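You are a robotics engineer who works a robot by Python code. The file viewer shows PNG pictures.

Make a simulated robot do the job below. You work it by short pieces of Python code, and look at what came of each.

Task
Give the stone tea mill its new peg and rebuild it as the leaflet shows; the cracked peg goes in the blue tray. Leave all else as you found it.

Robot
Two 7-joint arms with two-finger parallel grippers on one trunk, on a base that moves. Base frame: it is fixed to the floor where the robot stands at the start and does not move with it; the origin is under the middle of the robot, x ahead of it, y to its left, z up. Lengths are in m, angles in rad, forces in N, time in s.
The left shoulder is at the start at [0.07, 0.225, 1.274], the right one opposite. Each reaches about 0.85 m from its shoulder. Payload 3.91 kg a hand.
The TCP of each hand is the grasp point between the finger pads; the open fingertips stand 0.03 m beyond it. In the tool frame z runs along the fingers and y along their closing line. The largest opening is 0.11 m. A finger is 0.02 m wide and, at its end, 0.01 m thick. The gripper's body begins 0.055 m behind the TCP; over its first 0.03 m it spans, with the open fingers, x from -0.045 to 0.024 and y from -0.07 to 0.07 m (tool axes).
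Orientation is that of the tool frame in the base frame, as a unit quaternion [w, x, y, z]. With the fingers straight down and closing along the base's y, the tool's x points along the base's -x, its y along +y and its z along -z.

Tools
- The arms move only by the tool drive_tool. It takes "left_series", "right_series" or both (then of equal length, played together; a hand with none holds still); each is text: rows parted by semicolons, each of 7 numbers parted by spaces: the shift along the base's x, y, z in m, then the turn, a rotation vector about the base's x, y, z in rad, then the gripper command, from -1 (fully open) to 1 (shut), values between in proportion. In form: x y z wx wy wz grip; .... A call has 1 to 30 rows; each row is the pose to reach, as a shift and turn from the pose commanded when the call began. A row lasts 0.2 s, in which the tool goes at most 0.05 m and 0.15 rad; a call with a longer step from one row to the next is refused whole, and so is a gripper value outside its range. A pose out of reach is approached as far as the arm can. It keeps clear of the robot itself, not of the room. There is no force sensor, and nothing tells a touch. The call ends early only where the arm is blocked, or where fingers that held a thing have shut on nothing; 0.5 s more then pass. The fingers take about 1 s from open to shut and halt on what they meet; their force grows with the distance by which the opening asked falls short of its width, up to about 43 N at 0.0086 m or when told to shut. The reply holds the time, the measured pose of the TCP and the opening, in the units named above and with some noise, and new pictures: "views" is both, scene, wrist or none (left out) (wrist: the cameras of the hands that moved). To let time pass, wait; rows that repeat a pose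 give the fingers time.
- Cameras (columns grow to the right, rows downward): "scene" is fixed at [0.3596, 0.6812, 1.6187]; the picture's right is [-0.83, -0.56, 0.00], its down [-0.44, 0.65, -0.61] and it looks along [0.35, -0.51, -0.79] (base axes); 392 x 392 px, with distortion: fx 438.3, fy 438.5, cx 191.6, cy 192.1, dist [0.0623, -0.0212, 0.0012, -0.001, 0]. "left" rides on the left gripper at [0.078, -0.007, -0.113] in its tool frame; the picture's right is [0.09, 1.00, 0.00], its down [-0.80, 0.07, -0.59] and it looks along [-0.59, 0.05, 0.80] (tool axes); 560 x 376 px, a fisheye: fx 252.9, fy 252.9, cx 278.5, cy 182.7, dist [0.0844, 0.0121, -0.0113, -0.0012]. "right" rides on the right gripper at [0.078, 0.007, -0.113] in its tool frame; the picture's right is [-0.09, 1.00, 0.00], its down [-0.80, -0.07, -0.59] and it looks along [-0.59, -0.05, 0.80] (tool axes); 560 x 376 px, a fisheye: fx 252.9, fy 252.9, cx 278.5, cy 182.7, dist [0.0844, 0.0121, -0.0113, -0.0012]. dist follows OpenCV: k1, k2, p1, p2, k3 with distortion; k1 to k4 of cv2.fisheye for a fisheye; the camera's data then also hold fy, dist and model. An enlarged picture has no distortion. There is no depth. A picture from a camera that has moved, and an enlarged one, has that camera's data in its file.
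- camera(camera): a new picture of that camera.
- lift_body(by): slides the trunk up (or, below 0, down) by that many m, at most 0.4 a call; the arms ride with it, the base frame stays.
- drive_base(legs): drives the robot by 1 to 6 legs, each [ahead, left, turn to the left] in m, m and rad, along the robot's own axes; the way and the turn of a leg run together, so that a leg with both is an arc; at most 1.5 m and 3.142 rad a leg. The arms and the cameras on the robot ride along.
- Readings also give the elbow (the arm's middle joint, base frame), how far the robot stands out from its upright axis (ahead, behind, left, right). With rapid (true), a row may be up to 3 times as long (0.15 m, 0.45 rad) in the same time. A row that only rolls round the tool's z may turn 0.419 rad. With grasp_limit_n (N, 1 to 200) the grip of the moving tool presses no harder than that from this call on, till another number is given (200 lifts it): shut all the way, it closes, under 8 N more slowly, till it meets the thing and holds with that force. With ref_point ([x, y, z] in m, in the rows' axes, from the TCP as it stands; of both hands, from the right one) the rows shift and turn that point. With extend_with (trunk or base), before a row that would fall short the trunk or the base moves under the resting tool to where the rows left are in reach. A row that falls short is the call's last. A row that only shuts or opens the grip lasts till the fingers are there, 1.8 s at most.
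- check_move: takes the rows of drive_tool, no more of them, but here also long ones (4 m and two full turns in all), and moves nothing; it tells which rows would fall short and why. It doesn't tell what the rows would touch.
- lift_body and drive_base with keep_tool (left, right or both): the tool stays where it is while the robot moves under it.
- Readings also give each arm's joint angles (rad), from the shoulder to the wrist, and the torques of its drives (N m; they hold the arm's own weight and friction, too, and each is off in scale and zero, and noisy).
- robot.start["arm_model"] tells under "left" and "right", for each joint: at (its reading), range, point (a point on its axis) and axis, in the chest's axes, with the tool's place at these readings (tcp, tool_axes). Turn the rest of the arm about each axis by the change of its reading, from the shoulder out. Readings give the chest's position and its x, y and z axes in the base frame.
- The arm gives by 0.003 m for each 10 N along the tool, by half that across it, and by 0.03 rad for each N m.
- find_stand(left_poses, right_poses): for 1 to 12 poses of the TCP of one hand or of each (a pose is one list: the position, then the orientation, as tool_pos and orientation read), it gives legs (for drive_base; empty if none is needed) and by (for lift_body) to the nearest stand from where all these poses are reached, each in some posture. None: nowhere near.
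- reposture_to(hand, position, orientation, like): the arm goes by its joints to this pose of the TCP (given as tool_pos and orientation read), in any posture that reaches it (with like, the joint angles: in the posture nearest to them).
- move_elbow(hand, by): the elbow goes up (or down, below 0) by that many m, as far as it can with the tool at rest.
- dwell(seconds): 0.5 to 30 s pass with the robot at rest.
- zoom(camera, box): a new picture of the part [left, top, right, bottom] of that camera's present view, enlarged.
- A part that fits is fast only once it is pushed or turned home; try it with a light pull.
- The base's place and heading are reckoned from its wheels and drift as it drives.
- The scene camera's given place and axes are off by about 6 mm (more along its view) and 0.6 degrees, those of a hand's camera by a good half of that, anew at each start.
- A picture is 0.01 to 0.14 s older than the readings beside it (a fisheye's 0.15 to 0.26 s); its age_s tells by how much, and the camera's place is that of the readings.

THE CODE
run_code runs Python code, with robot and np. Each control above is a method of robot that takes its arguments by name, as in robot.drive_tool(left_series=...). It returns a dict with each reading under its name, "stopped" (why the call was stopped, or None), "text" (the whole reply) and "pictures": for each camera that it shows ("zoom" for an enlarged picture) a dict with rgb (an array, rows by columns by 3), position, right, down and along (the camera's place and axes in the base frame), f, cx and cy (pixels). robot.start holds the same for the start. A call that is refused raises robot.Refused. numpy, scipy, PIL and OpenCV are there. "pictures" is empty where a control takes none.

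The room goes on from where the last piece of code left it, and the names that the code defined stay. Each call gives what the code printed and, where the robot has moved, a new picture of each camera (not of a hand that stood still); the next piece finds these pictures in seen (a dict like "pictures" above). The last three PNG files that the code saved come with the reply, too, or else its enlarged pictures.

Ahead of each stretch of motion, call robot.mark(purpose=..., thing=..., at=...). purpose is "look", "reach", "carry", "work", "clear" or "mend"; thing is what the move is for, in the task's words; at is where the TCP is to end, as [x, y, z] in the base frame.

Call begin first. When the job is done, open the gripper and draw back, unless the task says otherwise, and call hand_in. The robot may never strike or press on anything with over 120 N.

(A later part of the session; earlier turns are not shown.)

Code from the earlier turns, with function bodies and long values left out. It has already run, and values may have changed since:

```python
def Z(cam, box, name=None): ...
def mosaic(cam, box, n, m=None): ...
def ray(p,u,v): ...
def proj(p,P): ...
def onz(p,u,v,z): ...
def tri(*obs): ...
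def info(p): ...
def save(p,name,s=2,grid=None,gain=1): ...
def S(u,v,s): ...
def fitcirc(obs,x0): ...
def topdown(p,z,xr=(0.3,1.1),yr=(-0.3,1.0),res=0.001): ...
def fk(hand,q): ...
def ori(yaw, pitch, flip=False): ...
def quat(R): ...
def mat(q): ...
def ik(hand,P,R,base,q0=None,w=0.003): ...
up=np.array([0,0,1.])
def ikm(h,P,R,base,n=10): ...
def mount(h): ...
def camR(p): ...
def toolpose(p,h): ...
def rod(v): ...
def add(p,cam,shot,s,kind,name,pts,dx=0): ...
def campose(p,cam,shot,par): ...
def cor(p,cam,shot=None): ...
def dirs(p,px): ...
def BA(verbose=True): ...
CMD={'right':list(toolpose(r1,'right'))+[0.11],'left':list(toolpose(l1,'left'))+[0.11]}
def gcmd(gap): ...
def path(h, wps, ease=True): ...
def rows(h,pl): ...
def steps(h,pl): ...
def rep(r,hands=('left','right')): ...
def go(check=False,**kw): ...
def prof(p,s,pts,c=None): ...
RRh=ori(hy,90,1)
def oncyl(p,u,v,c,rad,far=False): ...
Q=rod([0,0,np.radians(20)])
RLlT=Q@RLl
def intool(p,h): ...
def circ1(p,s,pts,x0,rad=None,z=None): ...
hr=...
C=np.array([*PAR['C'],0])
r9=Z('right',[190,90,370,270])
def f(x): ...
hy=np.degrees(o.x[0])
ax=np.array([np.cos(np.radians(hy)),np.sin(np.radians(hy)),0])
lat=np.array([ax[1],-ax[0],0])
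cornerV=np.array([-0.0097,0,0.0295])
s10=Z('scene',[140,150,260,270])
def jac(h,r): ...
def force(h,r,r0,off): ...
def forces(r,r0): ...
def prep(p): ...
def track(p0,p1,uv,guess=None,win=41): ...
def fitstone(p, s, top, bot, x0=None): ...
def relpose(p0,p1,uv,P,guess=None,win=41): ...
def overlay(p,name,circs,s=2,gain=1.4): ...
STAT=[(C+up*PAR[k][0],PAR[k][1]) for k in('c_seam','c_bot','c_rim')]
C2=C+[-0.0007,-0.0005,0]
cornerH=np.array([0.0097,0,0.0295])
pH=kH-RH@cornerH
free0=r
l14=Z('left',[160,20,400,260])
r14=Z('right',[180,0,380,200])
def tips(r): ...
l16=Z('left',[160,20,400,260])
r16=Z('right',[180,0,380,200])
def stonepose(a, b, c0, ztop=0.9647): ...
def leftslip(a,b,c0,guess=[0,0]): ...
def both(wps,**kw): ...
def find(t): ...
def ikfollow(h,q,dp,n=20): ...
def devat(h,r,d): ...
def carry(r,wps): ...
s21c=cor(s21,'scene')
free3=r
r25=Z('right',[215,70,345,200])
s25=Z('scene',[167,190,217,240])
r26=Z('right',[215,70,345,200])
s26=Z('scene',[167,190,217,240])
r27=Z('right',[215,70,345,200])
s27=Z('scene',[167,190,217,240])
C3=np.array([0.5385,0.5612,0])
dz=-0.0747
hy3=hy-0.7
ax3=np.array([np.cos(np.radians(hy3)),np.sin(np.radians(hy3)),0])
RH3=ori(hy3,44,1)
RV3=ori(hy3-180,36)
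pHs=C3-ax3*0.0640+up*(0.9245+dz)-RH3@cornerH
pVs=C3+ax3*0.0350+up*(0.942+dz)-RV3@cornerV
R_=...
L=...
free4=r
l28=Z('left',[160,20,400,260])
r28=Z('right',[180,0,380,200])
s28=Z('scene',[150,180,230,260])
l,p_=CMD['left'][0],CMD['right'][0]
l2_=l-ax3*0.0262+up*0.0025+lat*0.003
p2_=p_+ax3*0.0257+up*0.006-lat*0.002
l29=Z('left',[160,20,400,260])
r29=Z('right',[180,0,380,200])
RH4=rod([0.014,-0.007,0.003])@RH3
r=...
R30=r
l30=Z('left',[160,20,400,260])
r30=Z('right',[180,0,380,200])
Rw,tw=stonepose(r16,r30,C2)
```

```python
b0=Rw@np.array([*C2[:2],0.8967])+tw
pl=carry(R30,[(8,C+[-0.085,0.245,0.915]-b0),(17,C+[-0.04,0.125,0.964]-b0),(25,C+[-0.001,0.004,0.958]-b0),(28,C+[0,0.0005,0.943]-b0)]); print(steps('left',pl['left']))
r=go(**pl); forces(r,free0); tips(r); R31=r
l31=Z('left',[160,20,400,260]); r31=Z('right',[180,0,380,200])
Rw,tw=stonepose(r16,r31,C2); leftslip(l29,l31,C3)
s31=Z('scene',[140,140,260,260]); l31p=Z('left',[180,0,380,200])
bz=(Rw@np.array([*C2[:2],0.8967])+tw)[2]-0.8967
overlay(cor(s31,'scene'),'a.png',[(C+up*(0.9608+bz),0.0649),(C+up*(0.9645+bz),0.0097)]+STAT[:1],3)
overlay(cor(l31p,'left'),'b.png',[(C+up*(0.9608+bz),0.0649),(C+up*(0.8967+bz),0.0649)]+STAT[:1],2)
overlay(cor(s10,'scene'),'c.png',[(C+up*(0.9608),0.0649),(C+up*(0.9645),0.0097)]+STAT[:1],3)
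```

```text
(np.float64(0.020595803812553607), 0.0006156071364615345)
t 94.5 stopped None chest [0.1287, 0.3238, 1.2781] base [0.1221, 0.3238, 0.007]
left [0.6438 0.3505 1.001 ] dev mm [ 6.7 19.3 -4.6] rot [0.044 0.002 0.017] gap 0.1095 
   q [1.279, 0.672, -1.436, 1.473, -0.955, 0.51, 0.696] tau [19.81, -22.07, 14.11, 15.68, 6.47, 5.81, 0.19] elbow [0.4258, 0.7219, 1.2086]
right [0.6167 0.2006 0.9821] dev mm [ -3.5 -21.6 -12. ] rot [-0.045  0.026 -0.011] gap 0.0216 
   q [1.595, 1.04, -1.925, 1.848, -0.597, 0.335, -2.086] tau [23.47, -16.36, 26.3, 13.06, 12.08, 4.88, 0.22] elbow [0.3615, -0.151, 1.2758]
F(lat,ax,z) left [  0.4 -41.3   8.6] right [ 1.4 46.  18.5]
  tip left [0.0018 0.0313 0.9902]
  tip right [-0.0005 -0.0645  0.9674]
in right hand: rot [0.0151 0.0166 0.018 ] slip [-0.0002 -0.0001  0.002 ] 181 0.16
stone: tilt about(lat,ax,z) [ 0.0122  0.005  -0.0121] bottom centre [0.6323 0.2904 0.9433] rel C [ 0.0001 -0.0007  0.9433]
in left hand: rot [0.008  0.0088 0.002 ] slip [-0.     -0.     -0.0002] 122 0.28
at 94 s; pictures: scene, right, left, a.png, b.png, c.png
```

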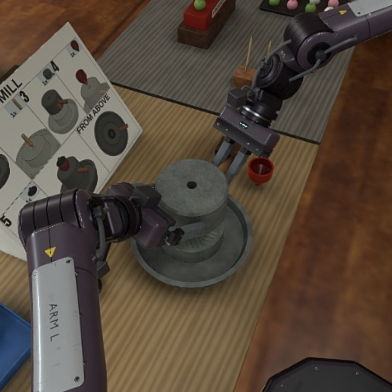

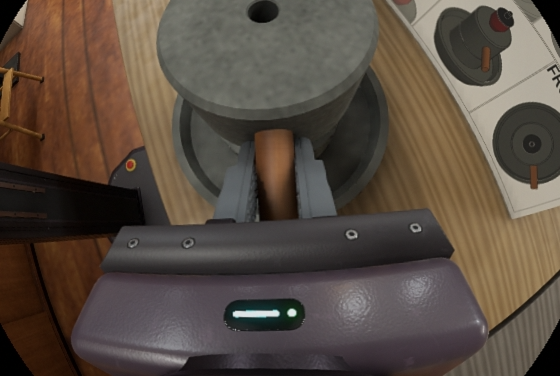

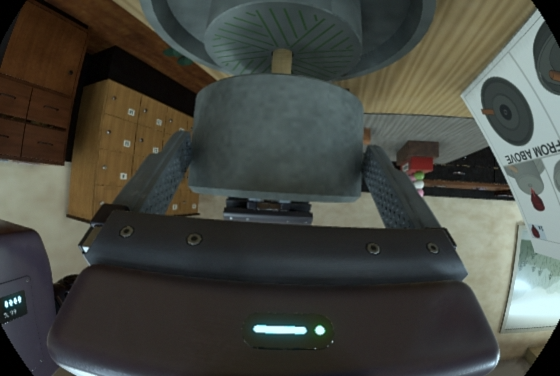

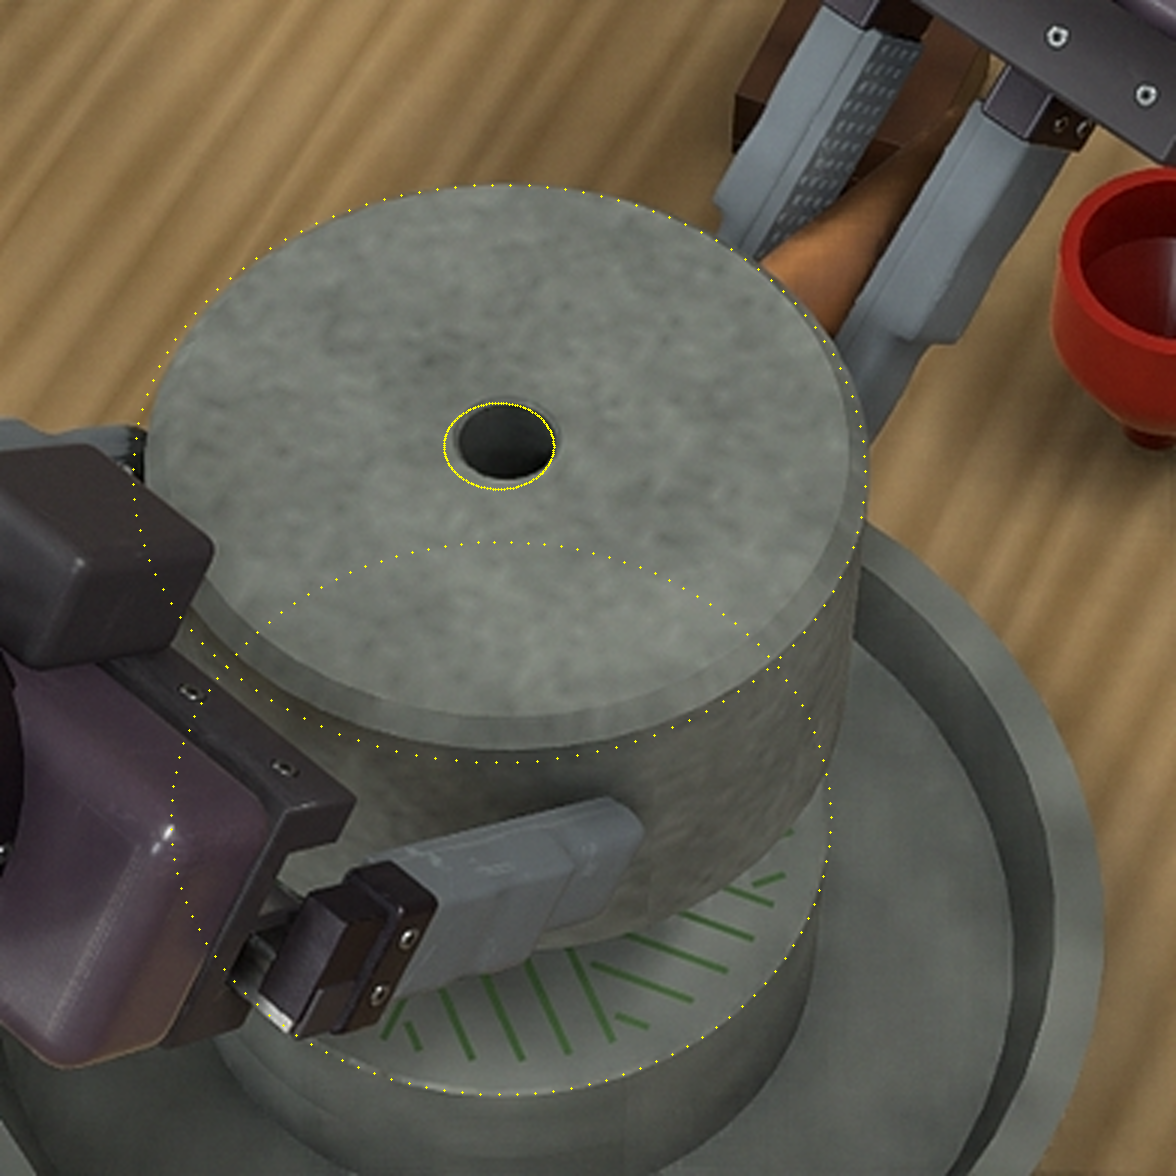

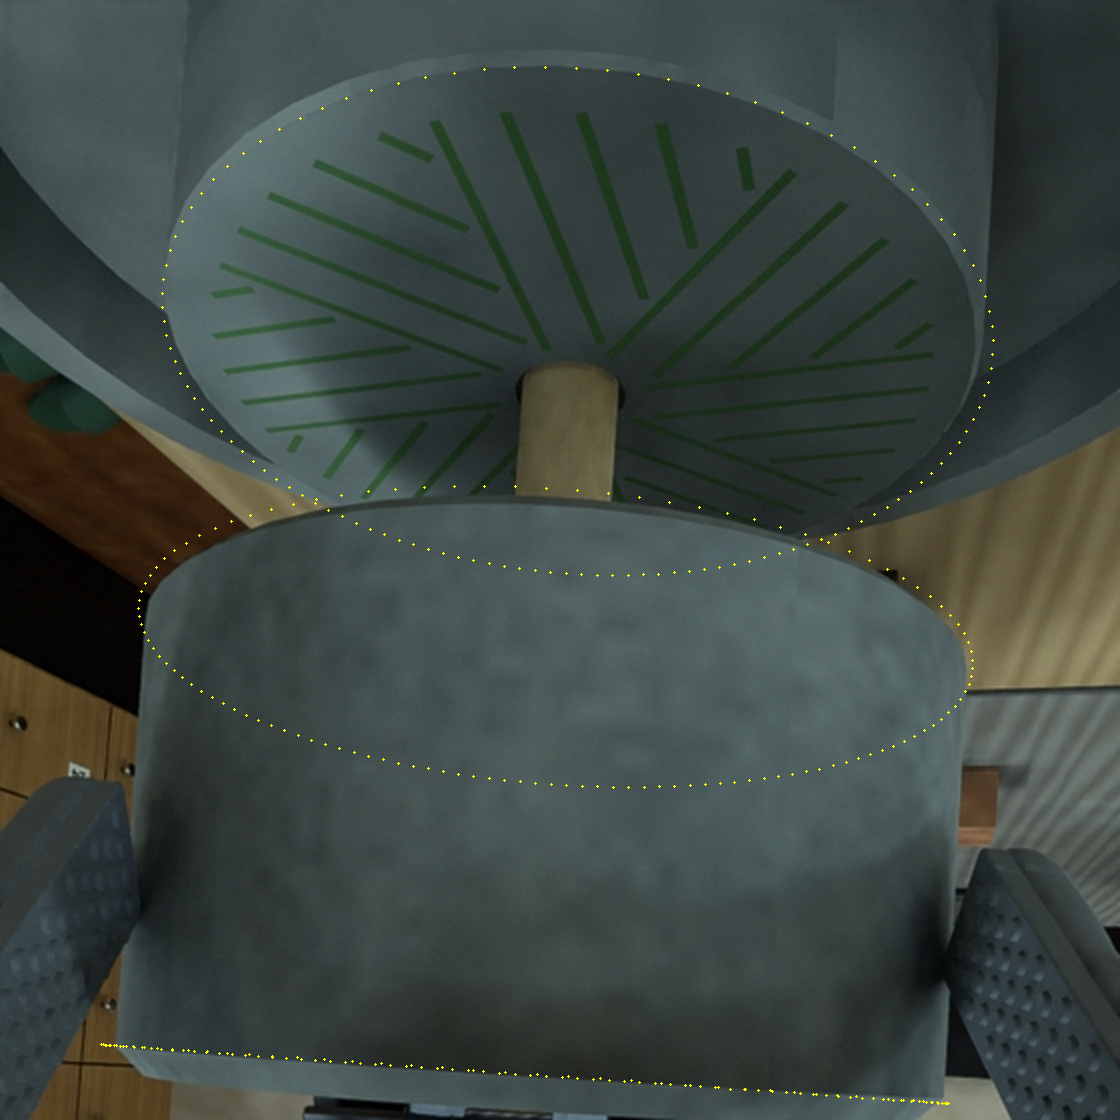

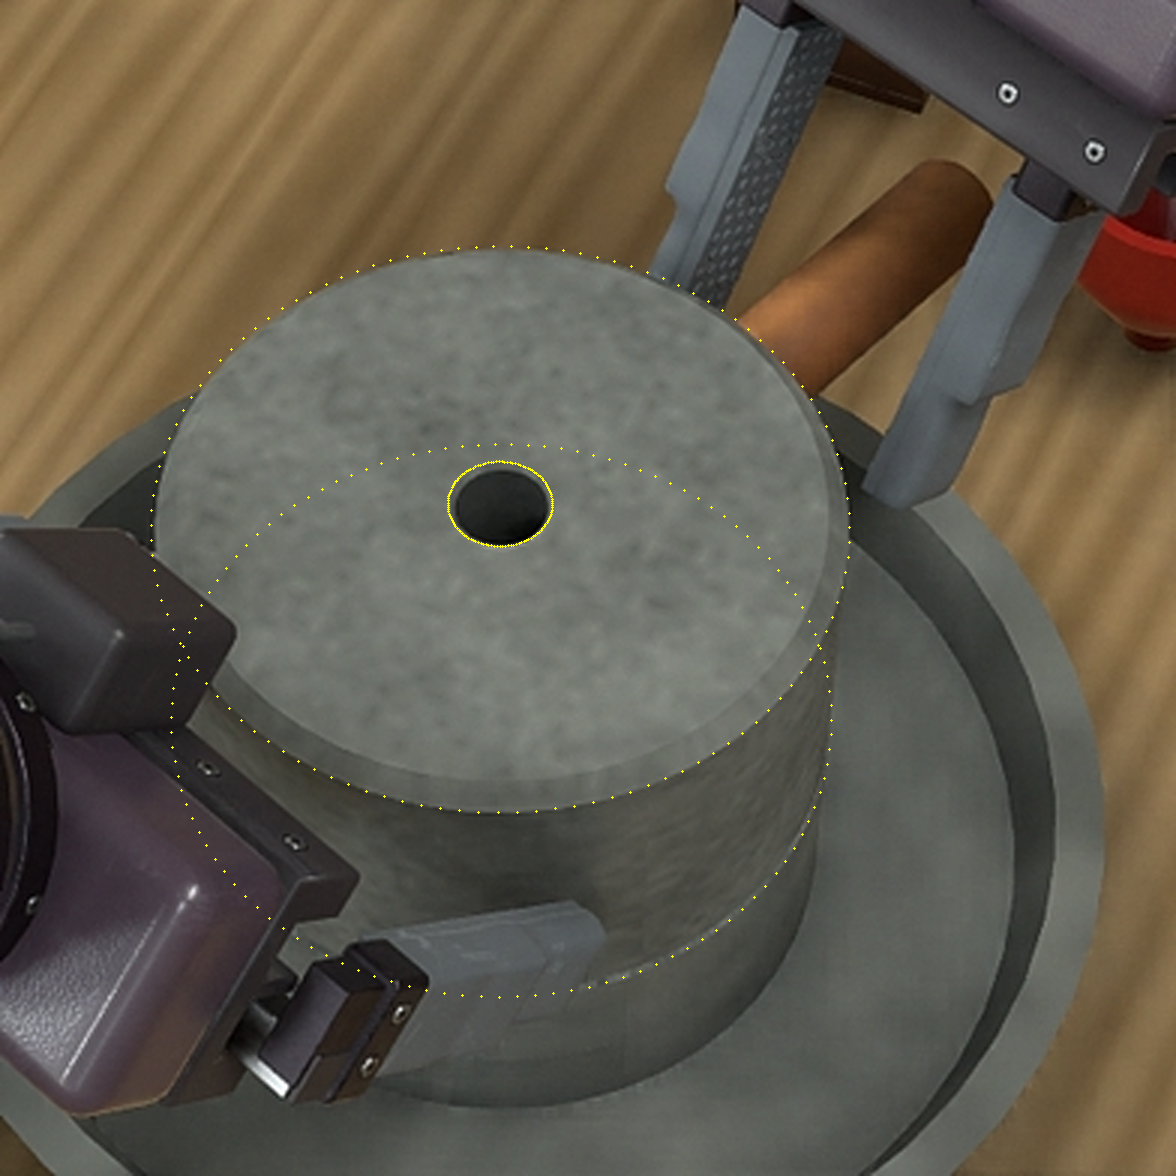

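```python
l,p_=CMD['left'][0],CMD['right'][0]; d=ax*0.0012
r=go(left=path('left',[(2,l+d-up*0.005,None,None),(8,l+d-up*0.0232,None,None)]),right=path('right',[(2,p_+d-up*0.004,None,None),(8,p_+d-up*0.022,None,None)])); forces(r,free0); tips(r)
r32=Z('right',[180,0,380,200]); l32=Z('left',[160,20,400,260]); save(l32,'a.png',2,gain=1.3)
Rw,tw=stonepose(r16,r32,C2); leftslip(l31,l32,C)
```

```text
t 96.2 stopped None chest [0.1286, 0.324, 1.2782] base [0.1221, 0.3238, 0.007]
left [0.6441 0.3511 0.9767] dev mm [ 6.8 18.7 -5.7] rot [0.043 0.001 0.017] gap 0.1095 
   q [1.25, 0.658, -1.457, 1.436, -0.932, 0.506, 0.658] tau [19.51, -22.09, 13.6, 15.2, 6.23, 5.72, 0.19] elbow [0.4257, 0.7178, 1.2]
right [0.6176 0.2011 0.9583] dev mm [ -2.8 -22.3 -13.8] rot [-0.049  0.026 -0.012] gap 0.0216 
   q [1.548, 1.016, -1.939, 1.817, -0.559, 0.318, -2.11] tau [22.74, -16.22, 26.01, 13.95, 11.78, 5.26, 0.18] elbow [0.3665, -0.1459, 1.2647]
F(lat,ax,z) left [  1.3 -40.5   7.4] right [ 0.3 45.  18.4]
  tip left [0.002  0.032  0.9659]
  tip right [ 0.0003 -0.0639  0.9435]
in right hand: rot [0.0153 0.0167 0.018 ] slip [-0.0002 -0.0001  0.002 ] 183 0.15
stone: tilt about(lat,ax,z) [ 0.0065  0.005  -0.0154] bottom centre [0.6321 0.2902 0.9206] rel C [ 0.0001 -0.0009  0.9206]
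in left hand: rot [-0.0044 -0.0139 -0.0019] slip [0.0001 0.0002 0.0003] 183 0.18
at 96 s; pictures: scene, right, left, a.png
```

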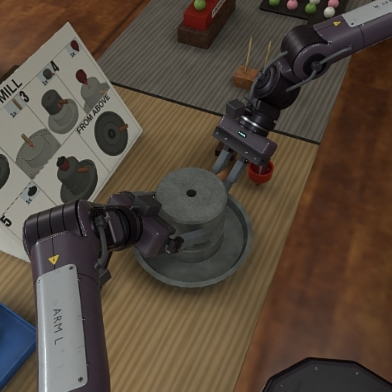

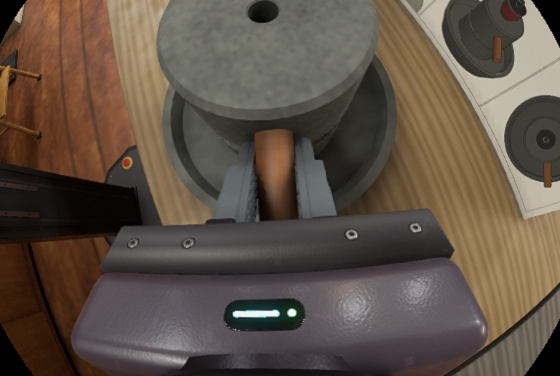

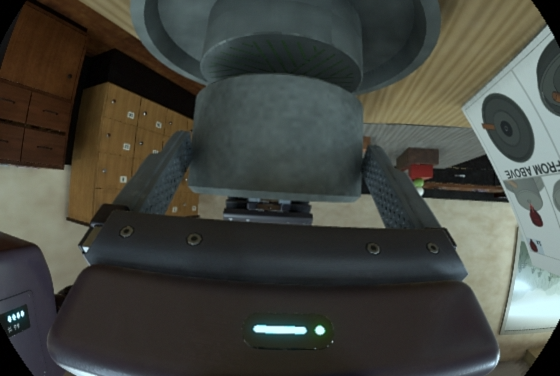

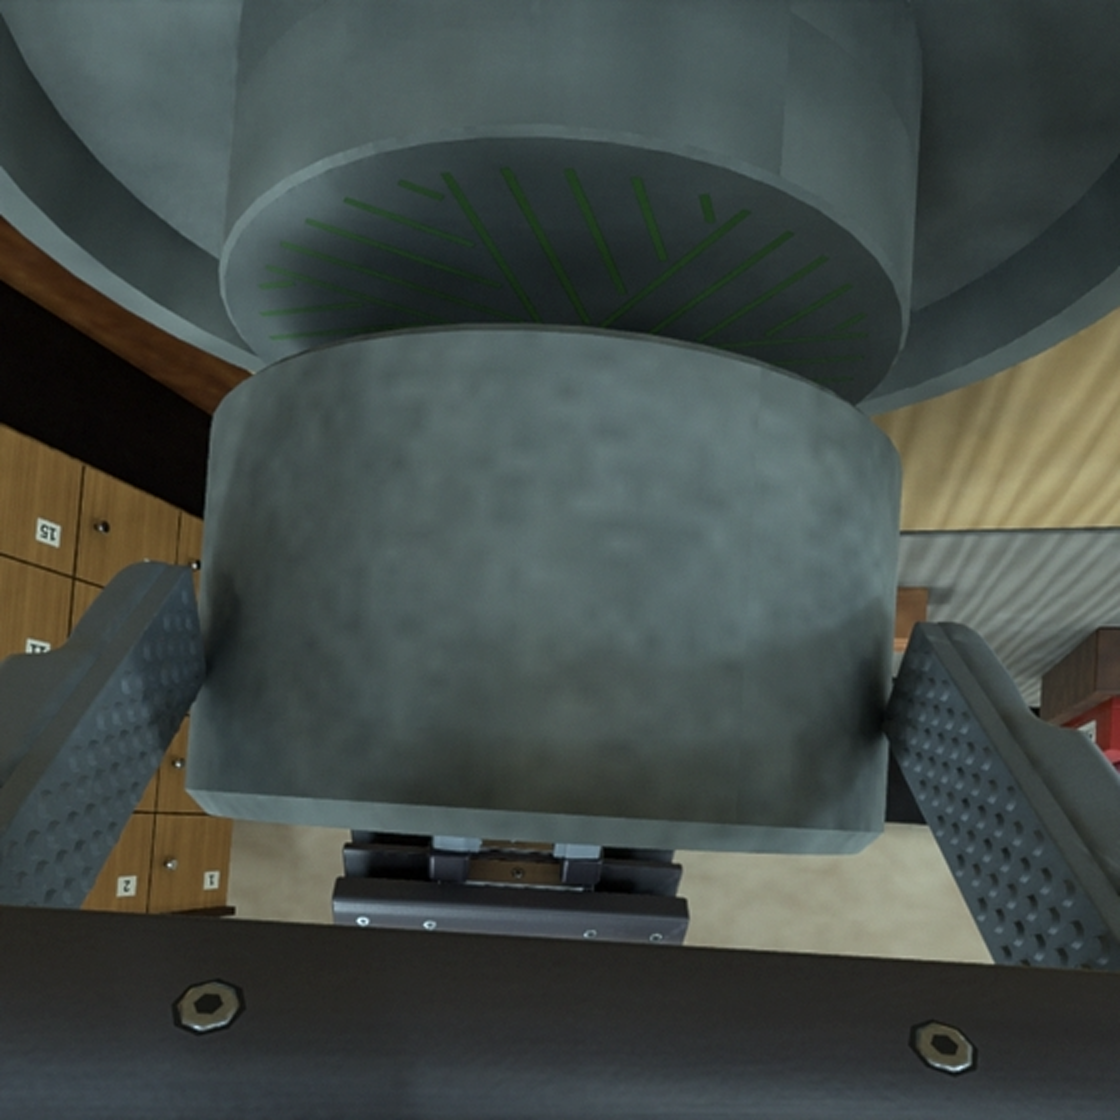

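```python
(l,Rl,_),(p_,Rr,_)=CMD['left'],CMD['right']
Rr2=rod([-0.014,0.008,-0.004])@Rr; d=ax*0.0005
r=go(left=path('left',[(5,l+d-up*0.022,None,None),(9,l+d-up*0.029,None,None)]),right=path('right',[(5,p_+d-up*0.0215,None,None),(9,p_+d+Rr@cornerH-Rr2@cornerH-up*0.0325,Rr2,None)])); forces(r,free0); tips(r)
r33=Z('right',[180,0,380,200]); Rw,tw=stonepose(r16,r33,C2)
zb=(Rw@np.array([*C2[:2],0.8967])+tw)[2]; assert zb<0.8990
robot.mark(purpose='clear',thing='upper stone of the tea mill',at=(CMD['right'][0]-ax*0.03).tolist())
r=go(left=path('left',[(1,None,None,0.11),(7,CMD['left'][0]+ax*0.03-up*0.001+lat*0.002,None,None)]),right=path('right',[(1,None,None,0.03),(7,CMD['right'][0]-ax*0.03-up*0.003,None,0.045)])); tips(r)
s34=Z('scene',[140,150,260,270]); save(s34,'c.png',3,gain=1.6)
l34=Z('left',[160,20,400,260]); save(l34,'a.png',2,gain=1.3)
```

```text
t 98.2 stopped None chest [0.1266, 0.3235, 1.2779] base [0.1221, 0.3238, 0.007]
left [0.6435 0.3539 0.9531] dev mm [ 6.1 21.  -0.3] rot [ 0.031 -0.004  0.022] gap 0.1095 
   q [1.211, 0.634, -1.478, 1.375, -0.897, 0.517, 0.609] tau [15.11, -22.42, 10.11, 15.46, 4.54, 4.91, 0.07] elbow [0.4302, 0.7113, 1.1914]
right [0.6178 0.2014 0.9356] dev mm [ -2.7 -22.7  -4.4] rot [-0.045  0.014 -0.006] gap 0.0216 
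   q [1.499, 0.977, -1.951, 1.763, -0.524, 0.311, -2.14] tau [16.24, -16.98, 18.96, 12.11, 8.78, 3.8, 0.26] elbow [0.3762, -0.1396, 1.2567]
F(lat,ax,z) left [ -0.3 -40.6  -0.3] right [ 1.7 44.  -0.1]
  tip left [0.0012 0.0345 0.9426]
  tip right [ 0.0005 -0.0637  0.9205]
in right hand: rot [0.0156 0.0161 0.0175] slip [-0.0002 -0.0001  0.002 ] 182 0.17
stone: tilt about(lat,ax,z) [ 0.0011 -0.0014 -0.0106] bottom centre [0.6331 0.2909 0.8977] rel C [ 0.0009 -0.      0.8977]
t 101.5 stopped None chest [0.1256, 0.3248, 1.2781] base [0.1221, 0.3238, 0.007]
left [0.6434 0.3615 0.9526] dev mm [-0.7 -0.7  0.2] rot [-0.002 -0.002  0.006] gap 0.1099 
   q [1.203, 0.651, -1.477, 1.36, -0.894, 0.567, 0.571] tau [18.74, 0.41, 7.19, 2.32, 0.74, 0.71, 0.05] elbow [0.4228, 0.7192, 1.1892]
right [0.6155 0.1949 0.936 ] dev mm [-0.2  0.4 -1. ] rot [ 0.003 -0.    -0.002] gap 0.0458 
   q [1.477, 1.021, -1.948, 1.77, -0.485, 0.347, -2.175] tau [13.29, 1.91, 8.8, 1.27, 1.24, 0.45, -0.2] elbow [0.3642, -0.1478, 1.2535]
  tip left [-0.0005  0.0417  0.9431]
  tip right [-0.0007 -0.0698  0.9223]
at 101 s; pictures: scene, right, left, c.png, a.png
```

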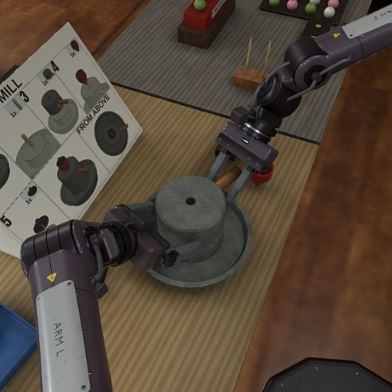

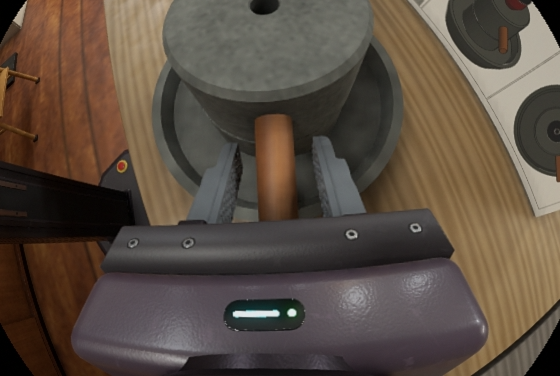

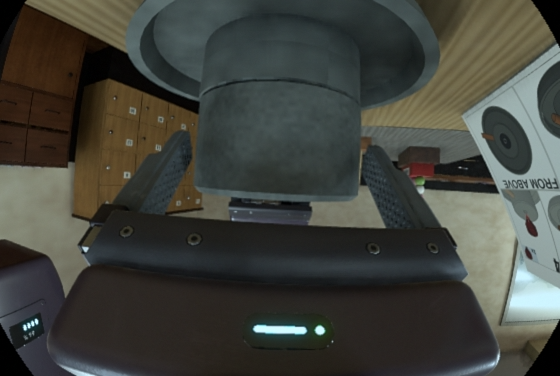

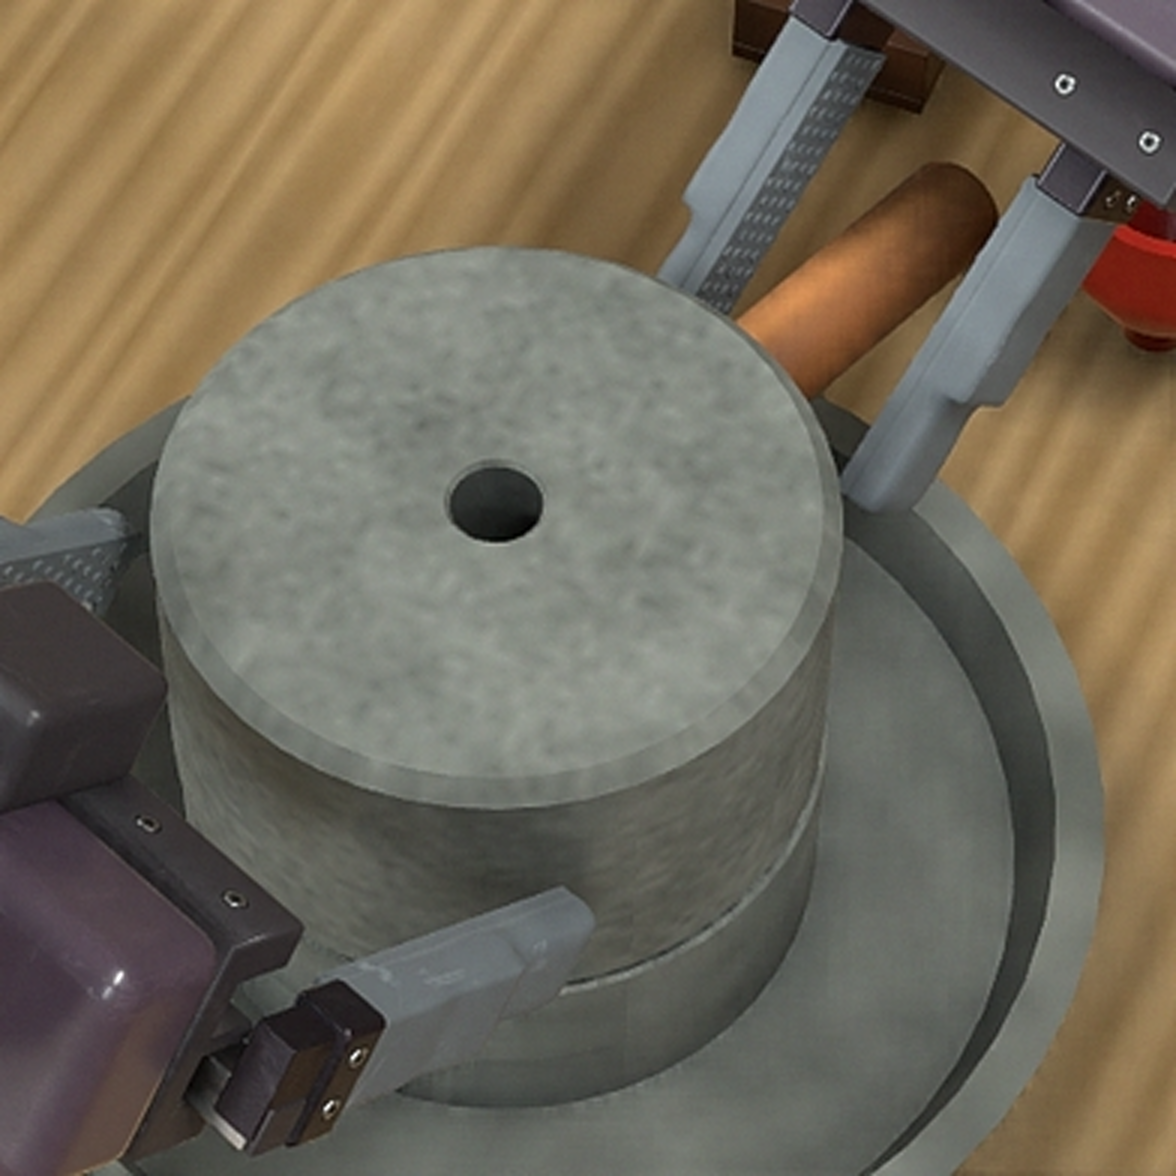

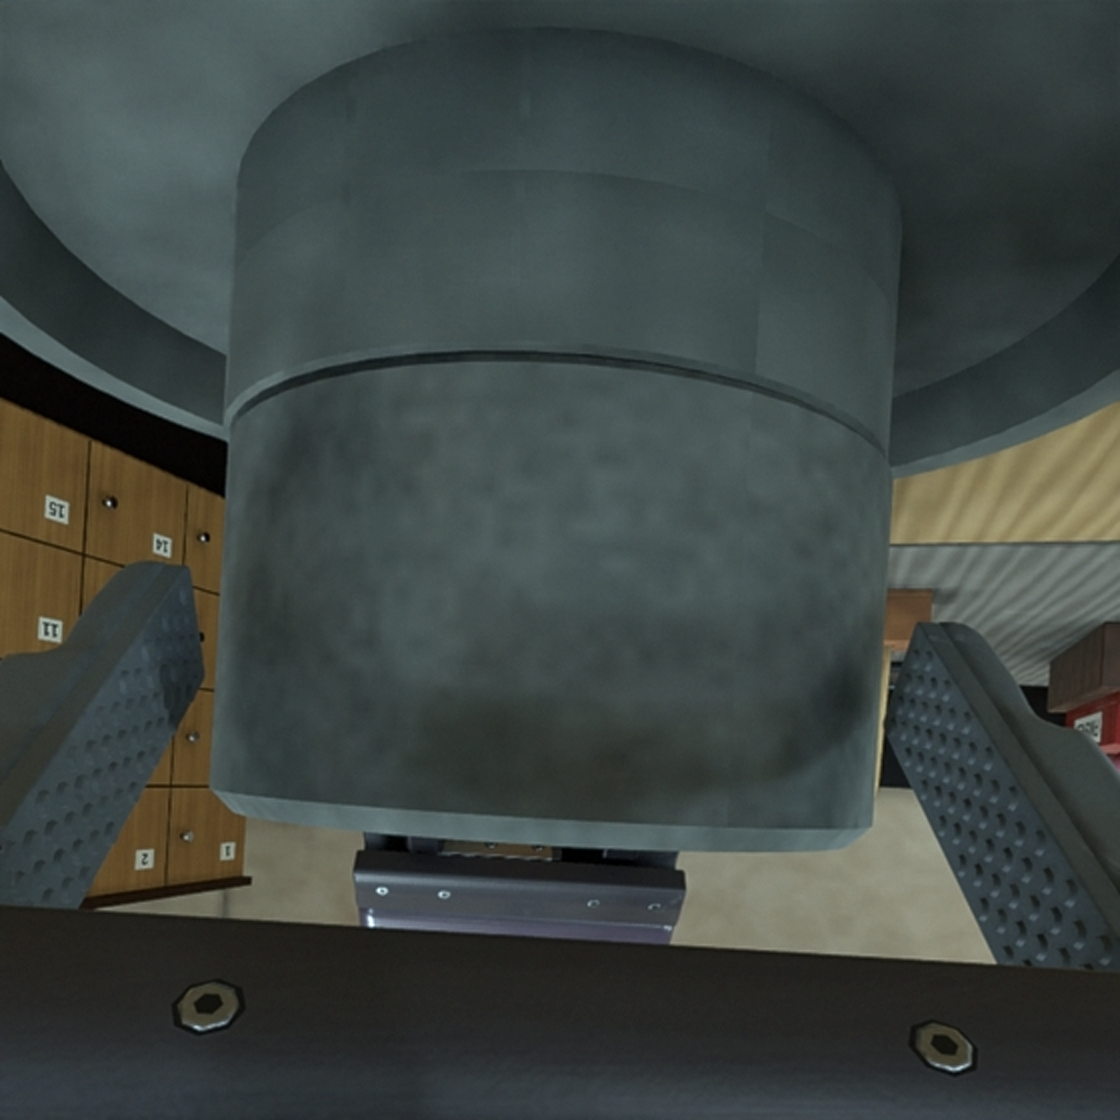

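```python
C4=C+[0.0012,0,0]
hr9=[(u-4.5,v+10) for u,v in hr]; hp=circ1(cor(r9,'right'),2,hr9,[.59,.07,.88],rad=0.0279)[0]; print(hp)
pHop2=np.array([hp[0],hp[1],0.8835])
KN=np.array([0.7394,0.4894,0.8493]); lidoff=np.array([0,0.0142,0.0150]); pLid2=KN+Q@lidoff
pl,pr=CMD['left'][0],CMD['right'][0]
L=path('left',[(4,pl+ax*0.055+up*0.004,None,None),(12,pLid2-0.02*RLlT[:,2]+up*0.022,RLlT,0.04),(17,pLid2,None,None)])
R_=path('right',[(4,pr-ax*0.025+up*0.045,ori(hy,54,1),0.06),(11,pHop2+up*0.07,RRh,0.082),(17,pHop2,None,None)])
print(steps('left',L),steps('right',R_))
robot.mark(purpose='reach',thing='hopper of the tea mill',at=pHop2.tolist())
r=go(left=L,right=R_)
l35=Z('left',[220,40,345,165]); save(l35,'a.png',2,gain=1.6)
r35=Z('right',[190,90,370,270]); save(r35,'b.png',2,gain=1.3)
```

```text
[0.5943 0.0767 0.8792]
(np.float64(0.02220654832225557), 0.1009905438165651) (np.float64(0.018699683612311904), 0.12050270277148856)
t 105.3 stopped None chest [0.1269, 0.3234, 1.2782] base [0.1221, 0.3238, 0.007]
left [0.7345 0.5034 0.8649] dev mm [-0.   0.7  0.6] rot [ 0.001 -0.002  0.009] gap 0.0401 
   q [1.075, 0.73, -1.445, 1.101, -0.716, 0.394, 0.702] tau [18.22, 2.68, 6.63, 2.38, 0.86, 0.48, 0.05] elbow [0.3997, 0.7368, 1.1677]
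right [0.5949 0.076  0.8825] dev mm [ 0.6 -0.7 -1. ] rot [ 0.002  0.001 -0.001] gap 0.0823 
   q [1.682, 0.794, -2.166, 1.7, -1.047, 0.01, -2.084] tau [14.88, -0.3, 7.45, 0.13, 0.05, -0.05, -0.14] elbow [0.4174, -0.0997, 1.2935]
at 105 s; pictures: scene, right, left, a.png, b.png
```

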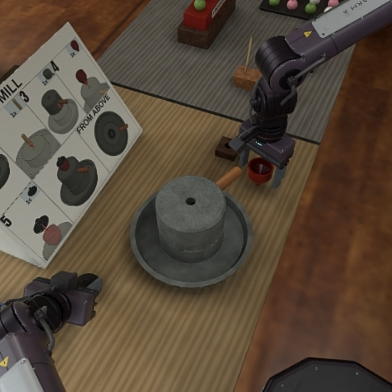

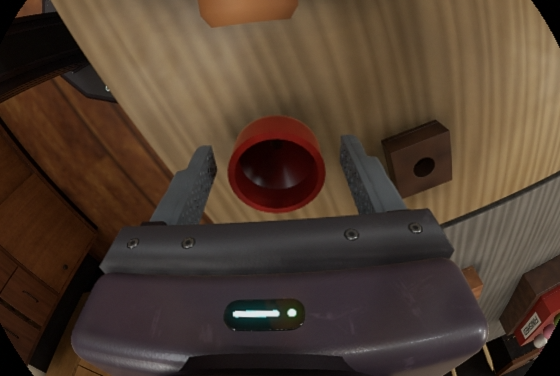

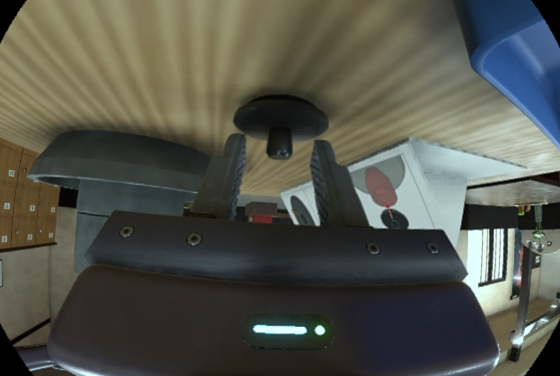

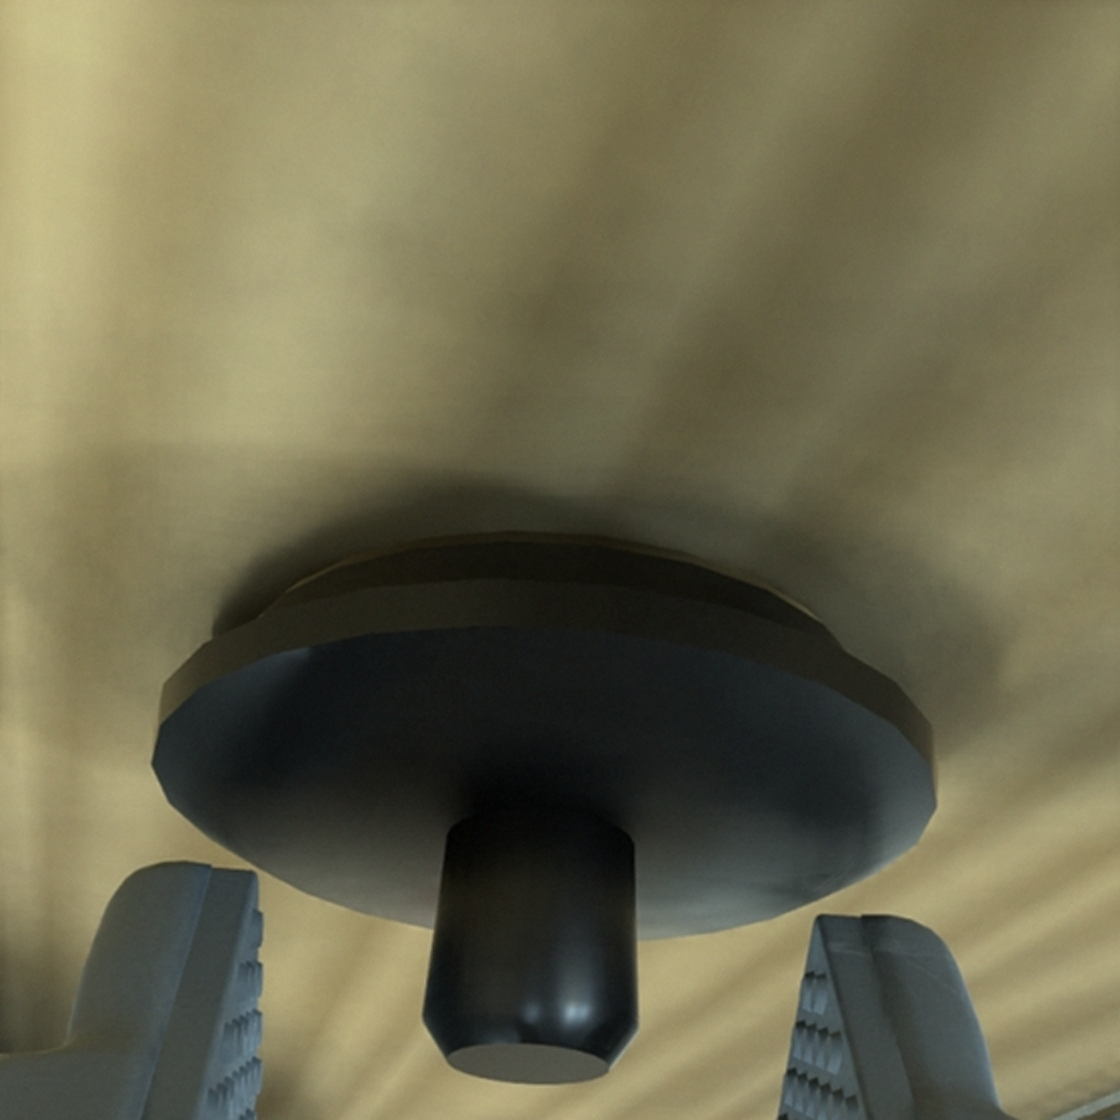

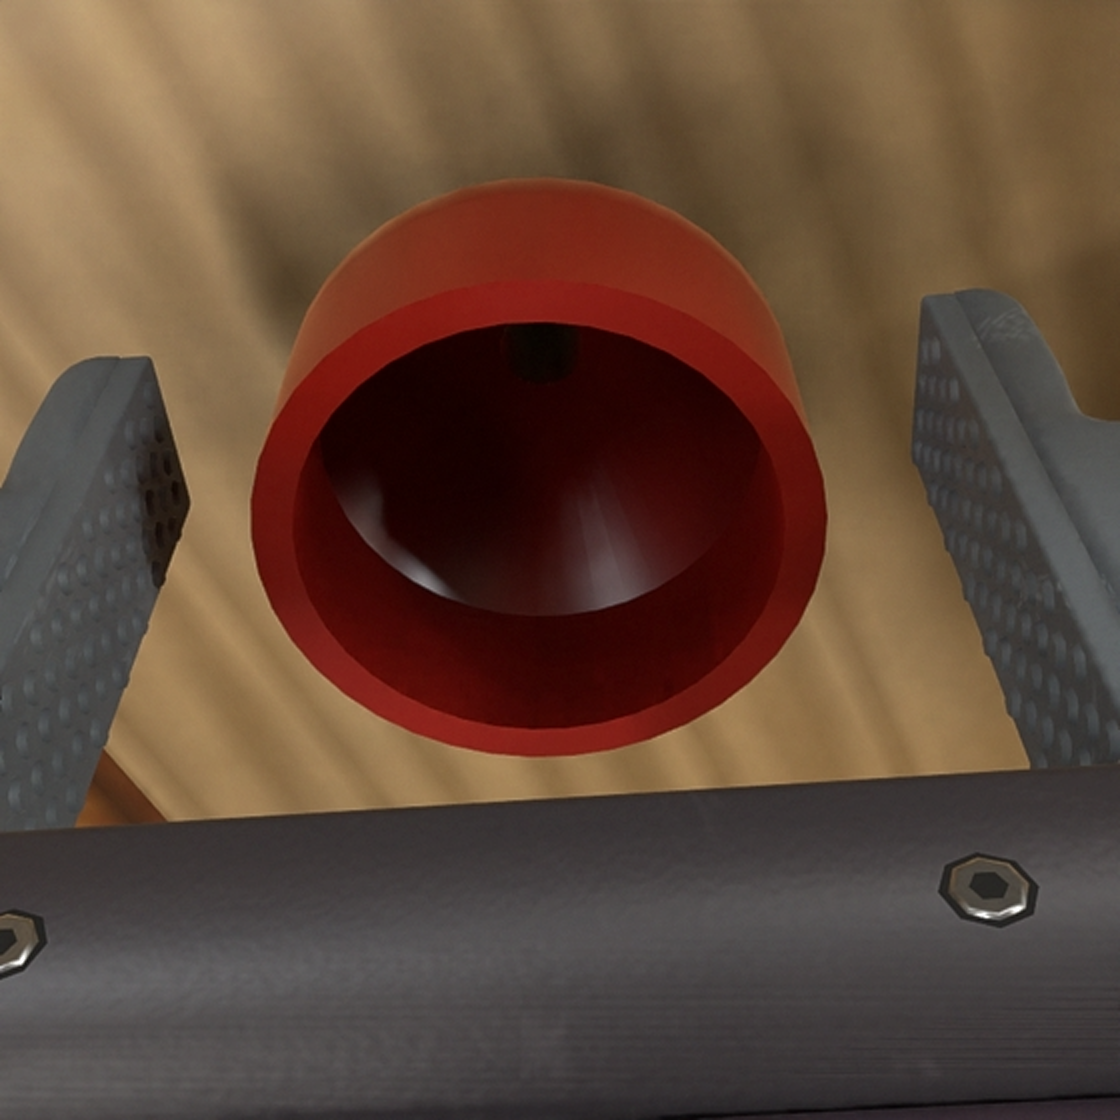

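```python
r=go(left=path('left',[(1,None,None,0.0)]),right=path('right',[(1,None,None,0.0)]),grasp_limit_n=20)
pH5=C4+ax*0.001+up*1.036
R_=path('right',[(7,pHop2+[0.003,0.015,0.135],None,None),(11,[0.614,0.18,1.052],None,None),(17,pH5+up*0.012,None,None),(20,pH5,None,None)])
L=path('left',[(4,None,None,None),(9,pLid2+up*0.06,None,None),(20,[0.685,0.44,1.04],None,None)])
print(steps('left',L),steps('right',R_))
robot.mark(purpose='carry',thing='hopper of the tea mill',at=(C4+up*1.009).tolist())
r=go(left=L,right=R_); free5=r
u,v=proj(cor(robot.camera(camera='left')['pictures']['left'],'left'),C4+up*0.975)[0]
l36=Z('left',[u-35,v-35,u+35,v+35]); save(l36,'a.png',2,gain=1.6)
r36=Z('right',[190,90,370,270]); save(r36,'b.png',2,gain=1.3)
s36=Z('scene',[165,165,215,215]); save(s36,'c.png',2.5,gain=1.6)
```

```text
t 107.4 stopped None chest [0.1267, 0.3234, 1.2783] base [0.1221, 0.3238, 0.007]
left [0.7343 0.5031 0.8651] dev mm [-0.2  0.4  0.8] rot [ 0.001 -0.002  0.009] gap 0.0143 
   q [1.077, 0.728, -1.445, 1.103, -0.719, 0.393, 0.702] tau [17.66, 2.61, 6.67, 2.61, 0.83, 0.52, 0.08] elbow [0.3997, 0.7368, 1.1677]
right [0.5946 0.0767 0.8845] dev mm [ 0.3 -0.   1. ] rot [-0.001  0.004 -0.001] gap 0.0555 
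   q [1.682, 0.792, -2.164, 1.695, -1.052, 0.017, -2.084] tau [14.48, -0.54, 6.58, 0.37, -0.03, 0.21, -0.14] elbow [0.4147, -0.0995, 1.2921]
(np.float64(0.017281751362299678), 0.0) (np.float64(0.029355306121203767), 0.0)
t 112.6 stopped None chest [0.1276, 0.3252, 1.277] base [0.1221, 0.3238, 0.007]
left [0.6855 0.4411 1.0403] dev mm [0.5 1.1 0.3] rot [ 0.001 -0.002  0.009] gap 0.0143 
   q [1.264, 0.927, -1.295, 1.688, -0.922, 0.192, 1.094] tau [16.99, 1.17, 8.35, 1.82, 1.27, 0.35, 0.03] elbow [0.3764, 0.7785, 1.2289]
right [0.633  0.2914 1.0359] dev mm [-0.6 -0.7 -0.1] rot [ 0.003 -0.    -0.001] gap 0.0555 
   q [1.936, 0.216, -2.004, 1.503, -1.241, 0.375, -1.695] tau [17.82, 2.54, 7.75, -3.15, -0.08, 0.04, -0.19] elbow [0.476, 0.0584, 1.3749]
at 113 s; pictures: scene, right, left, a.png, b.png, c.png
```

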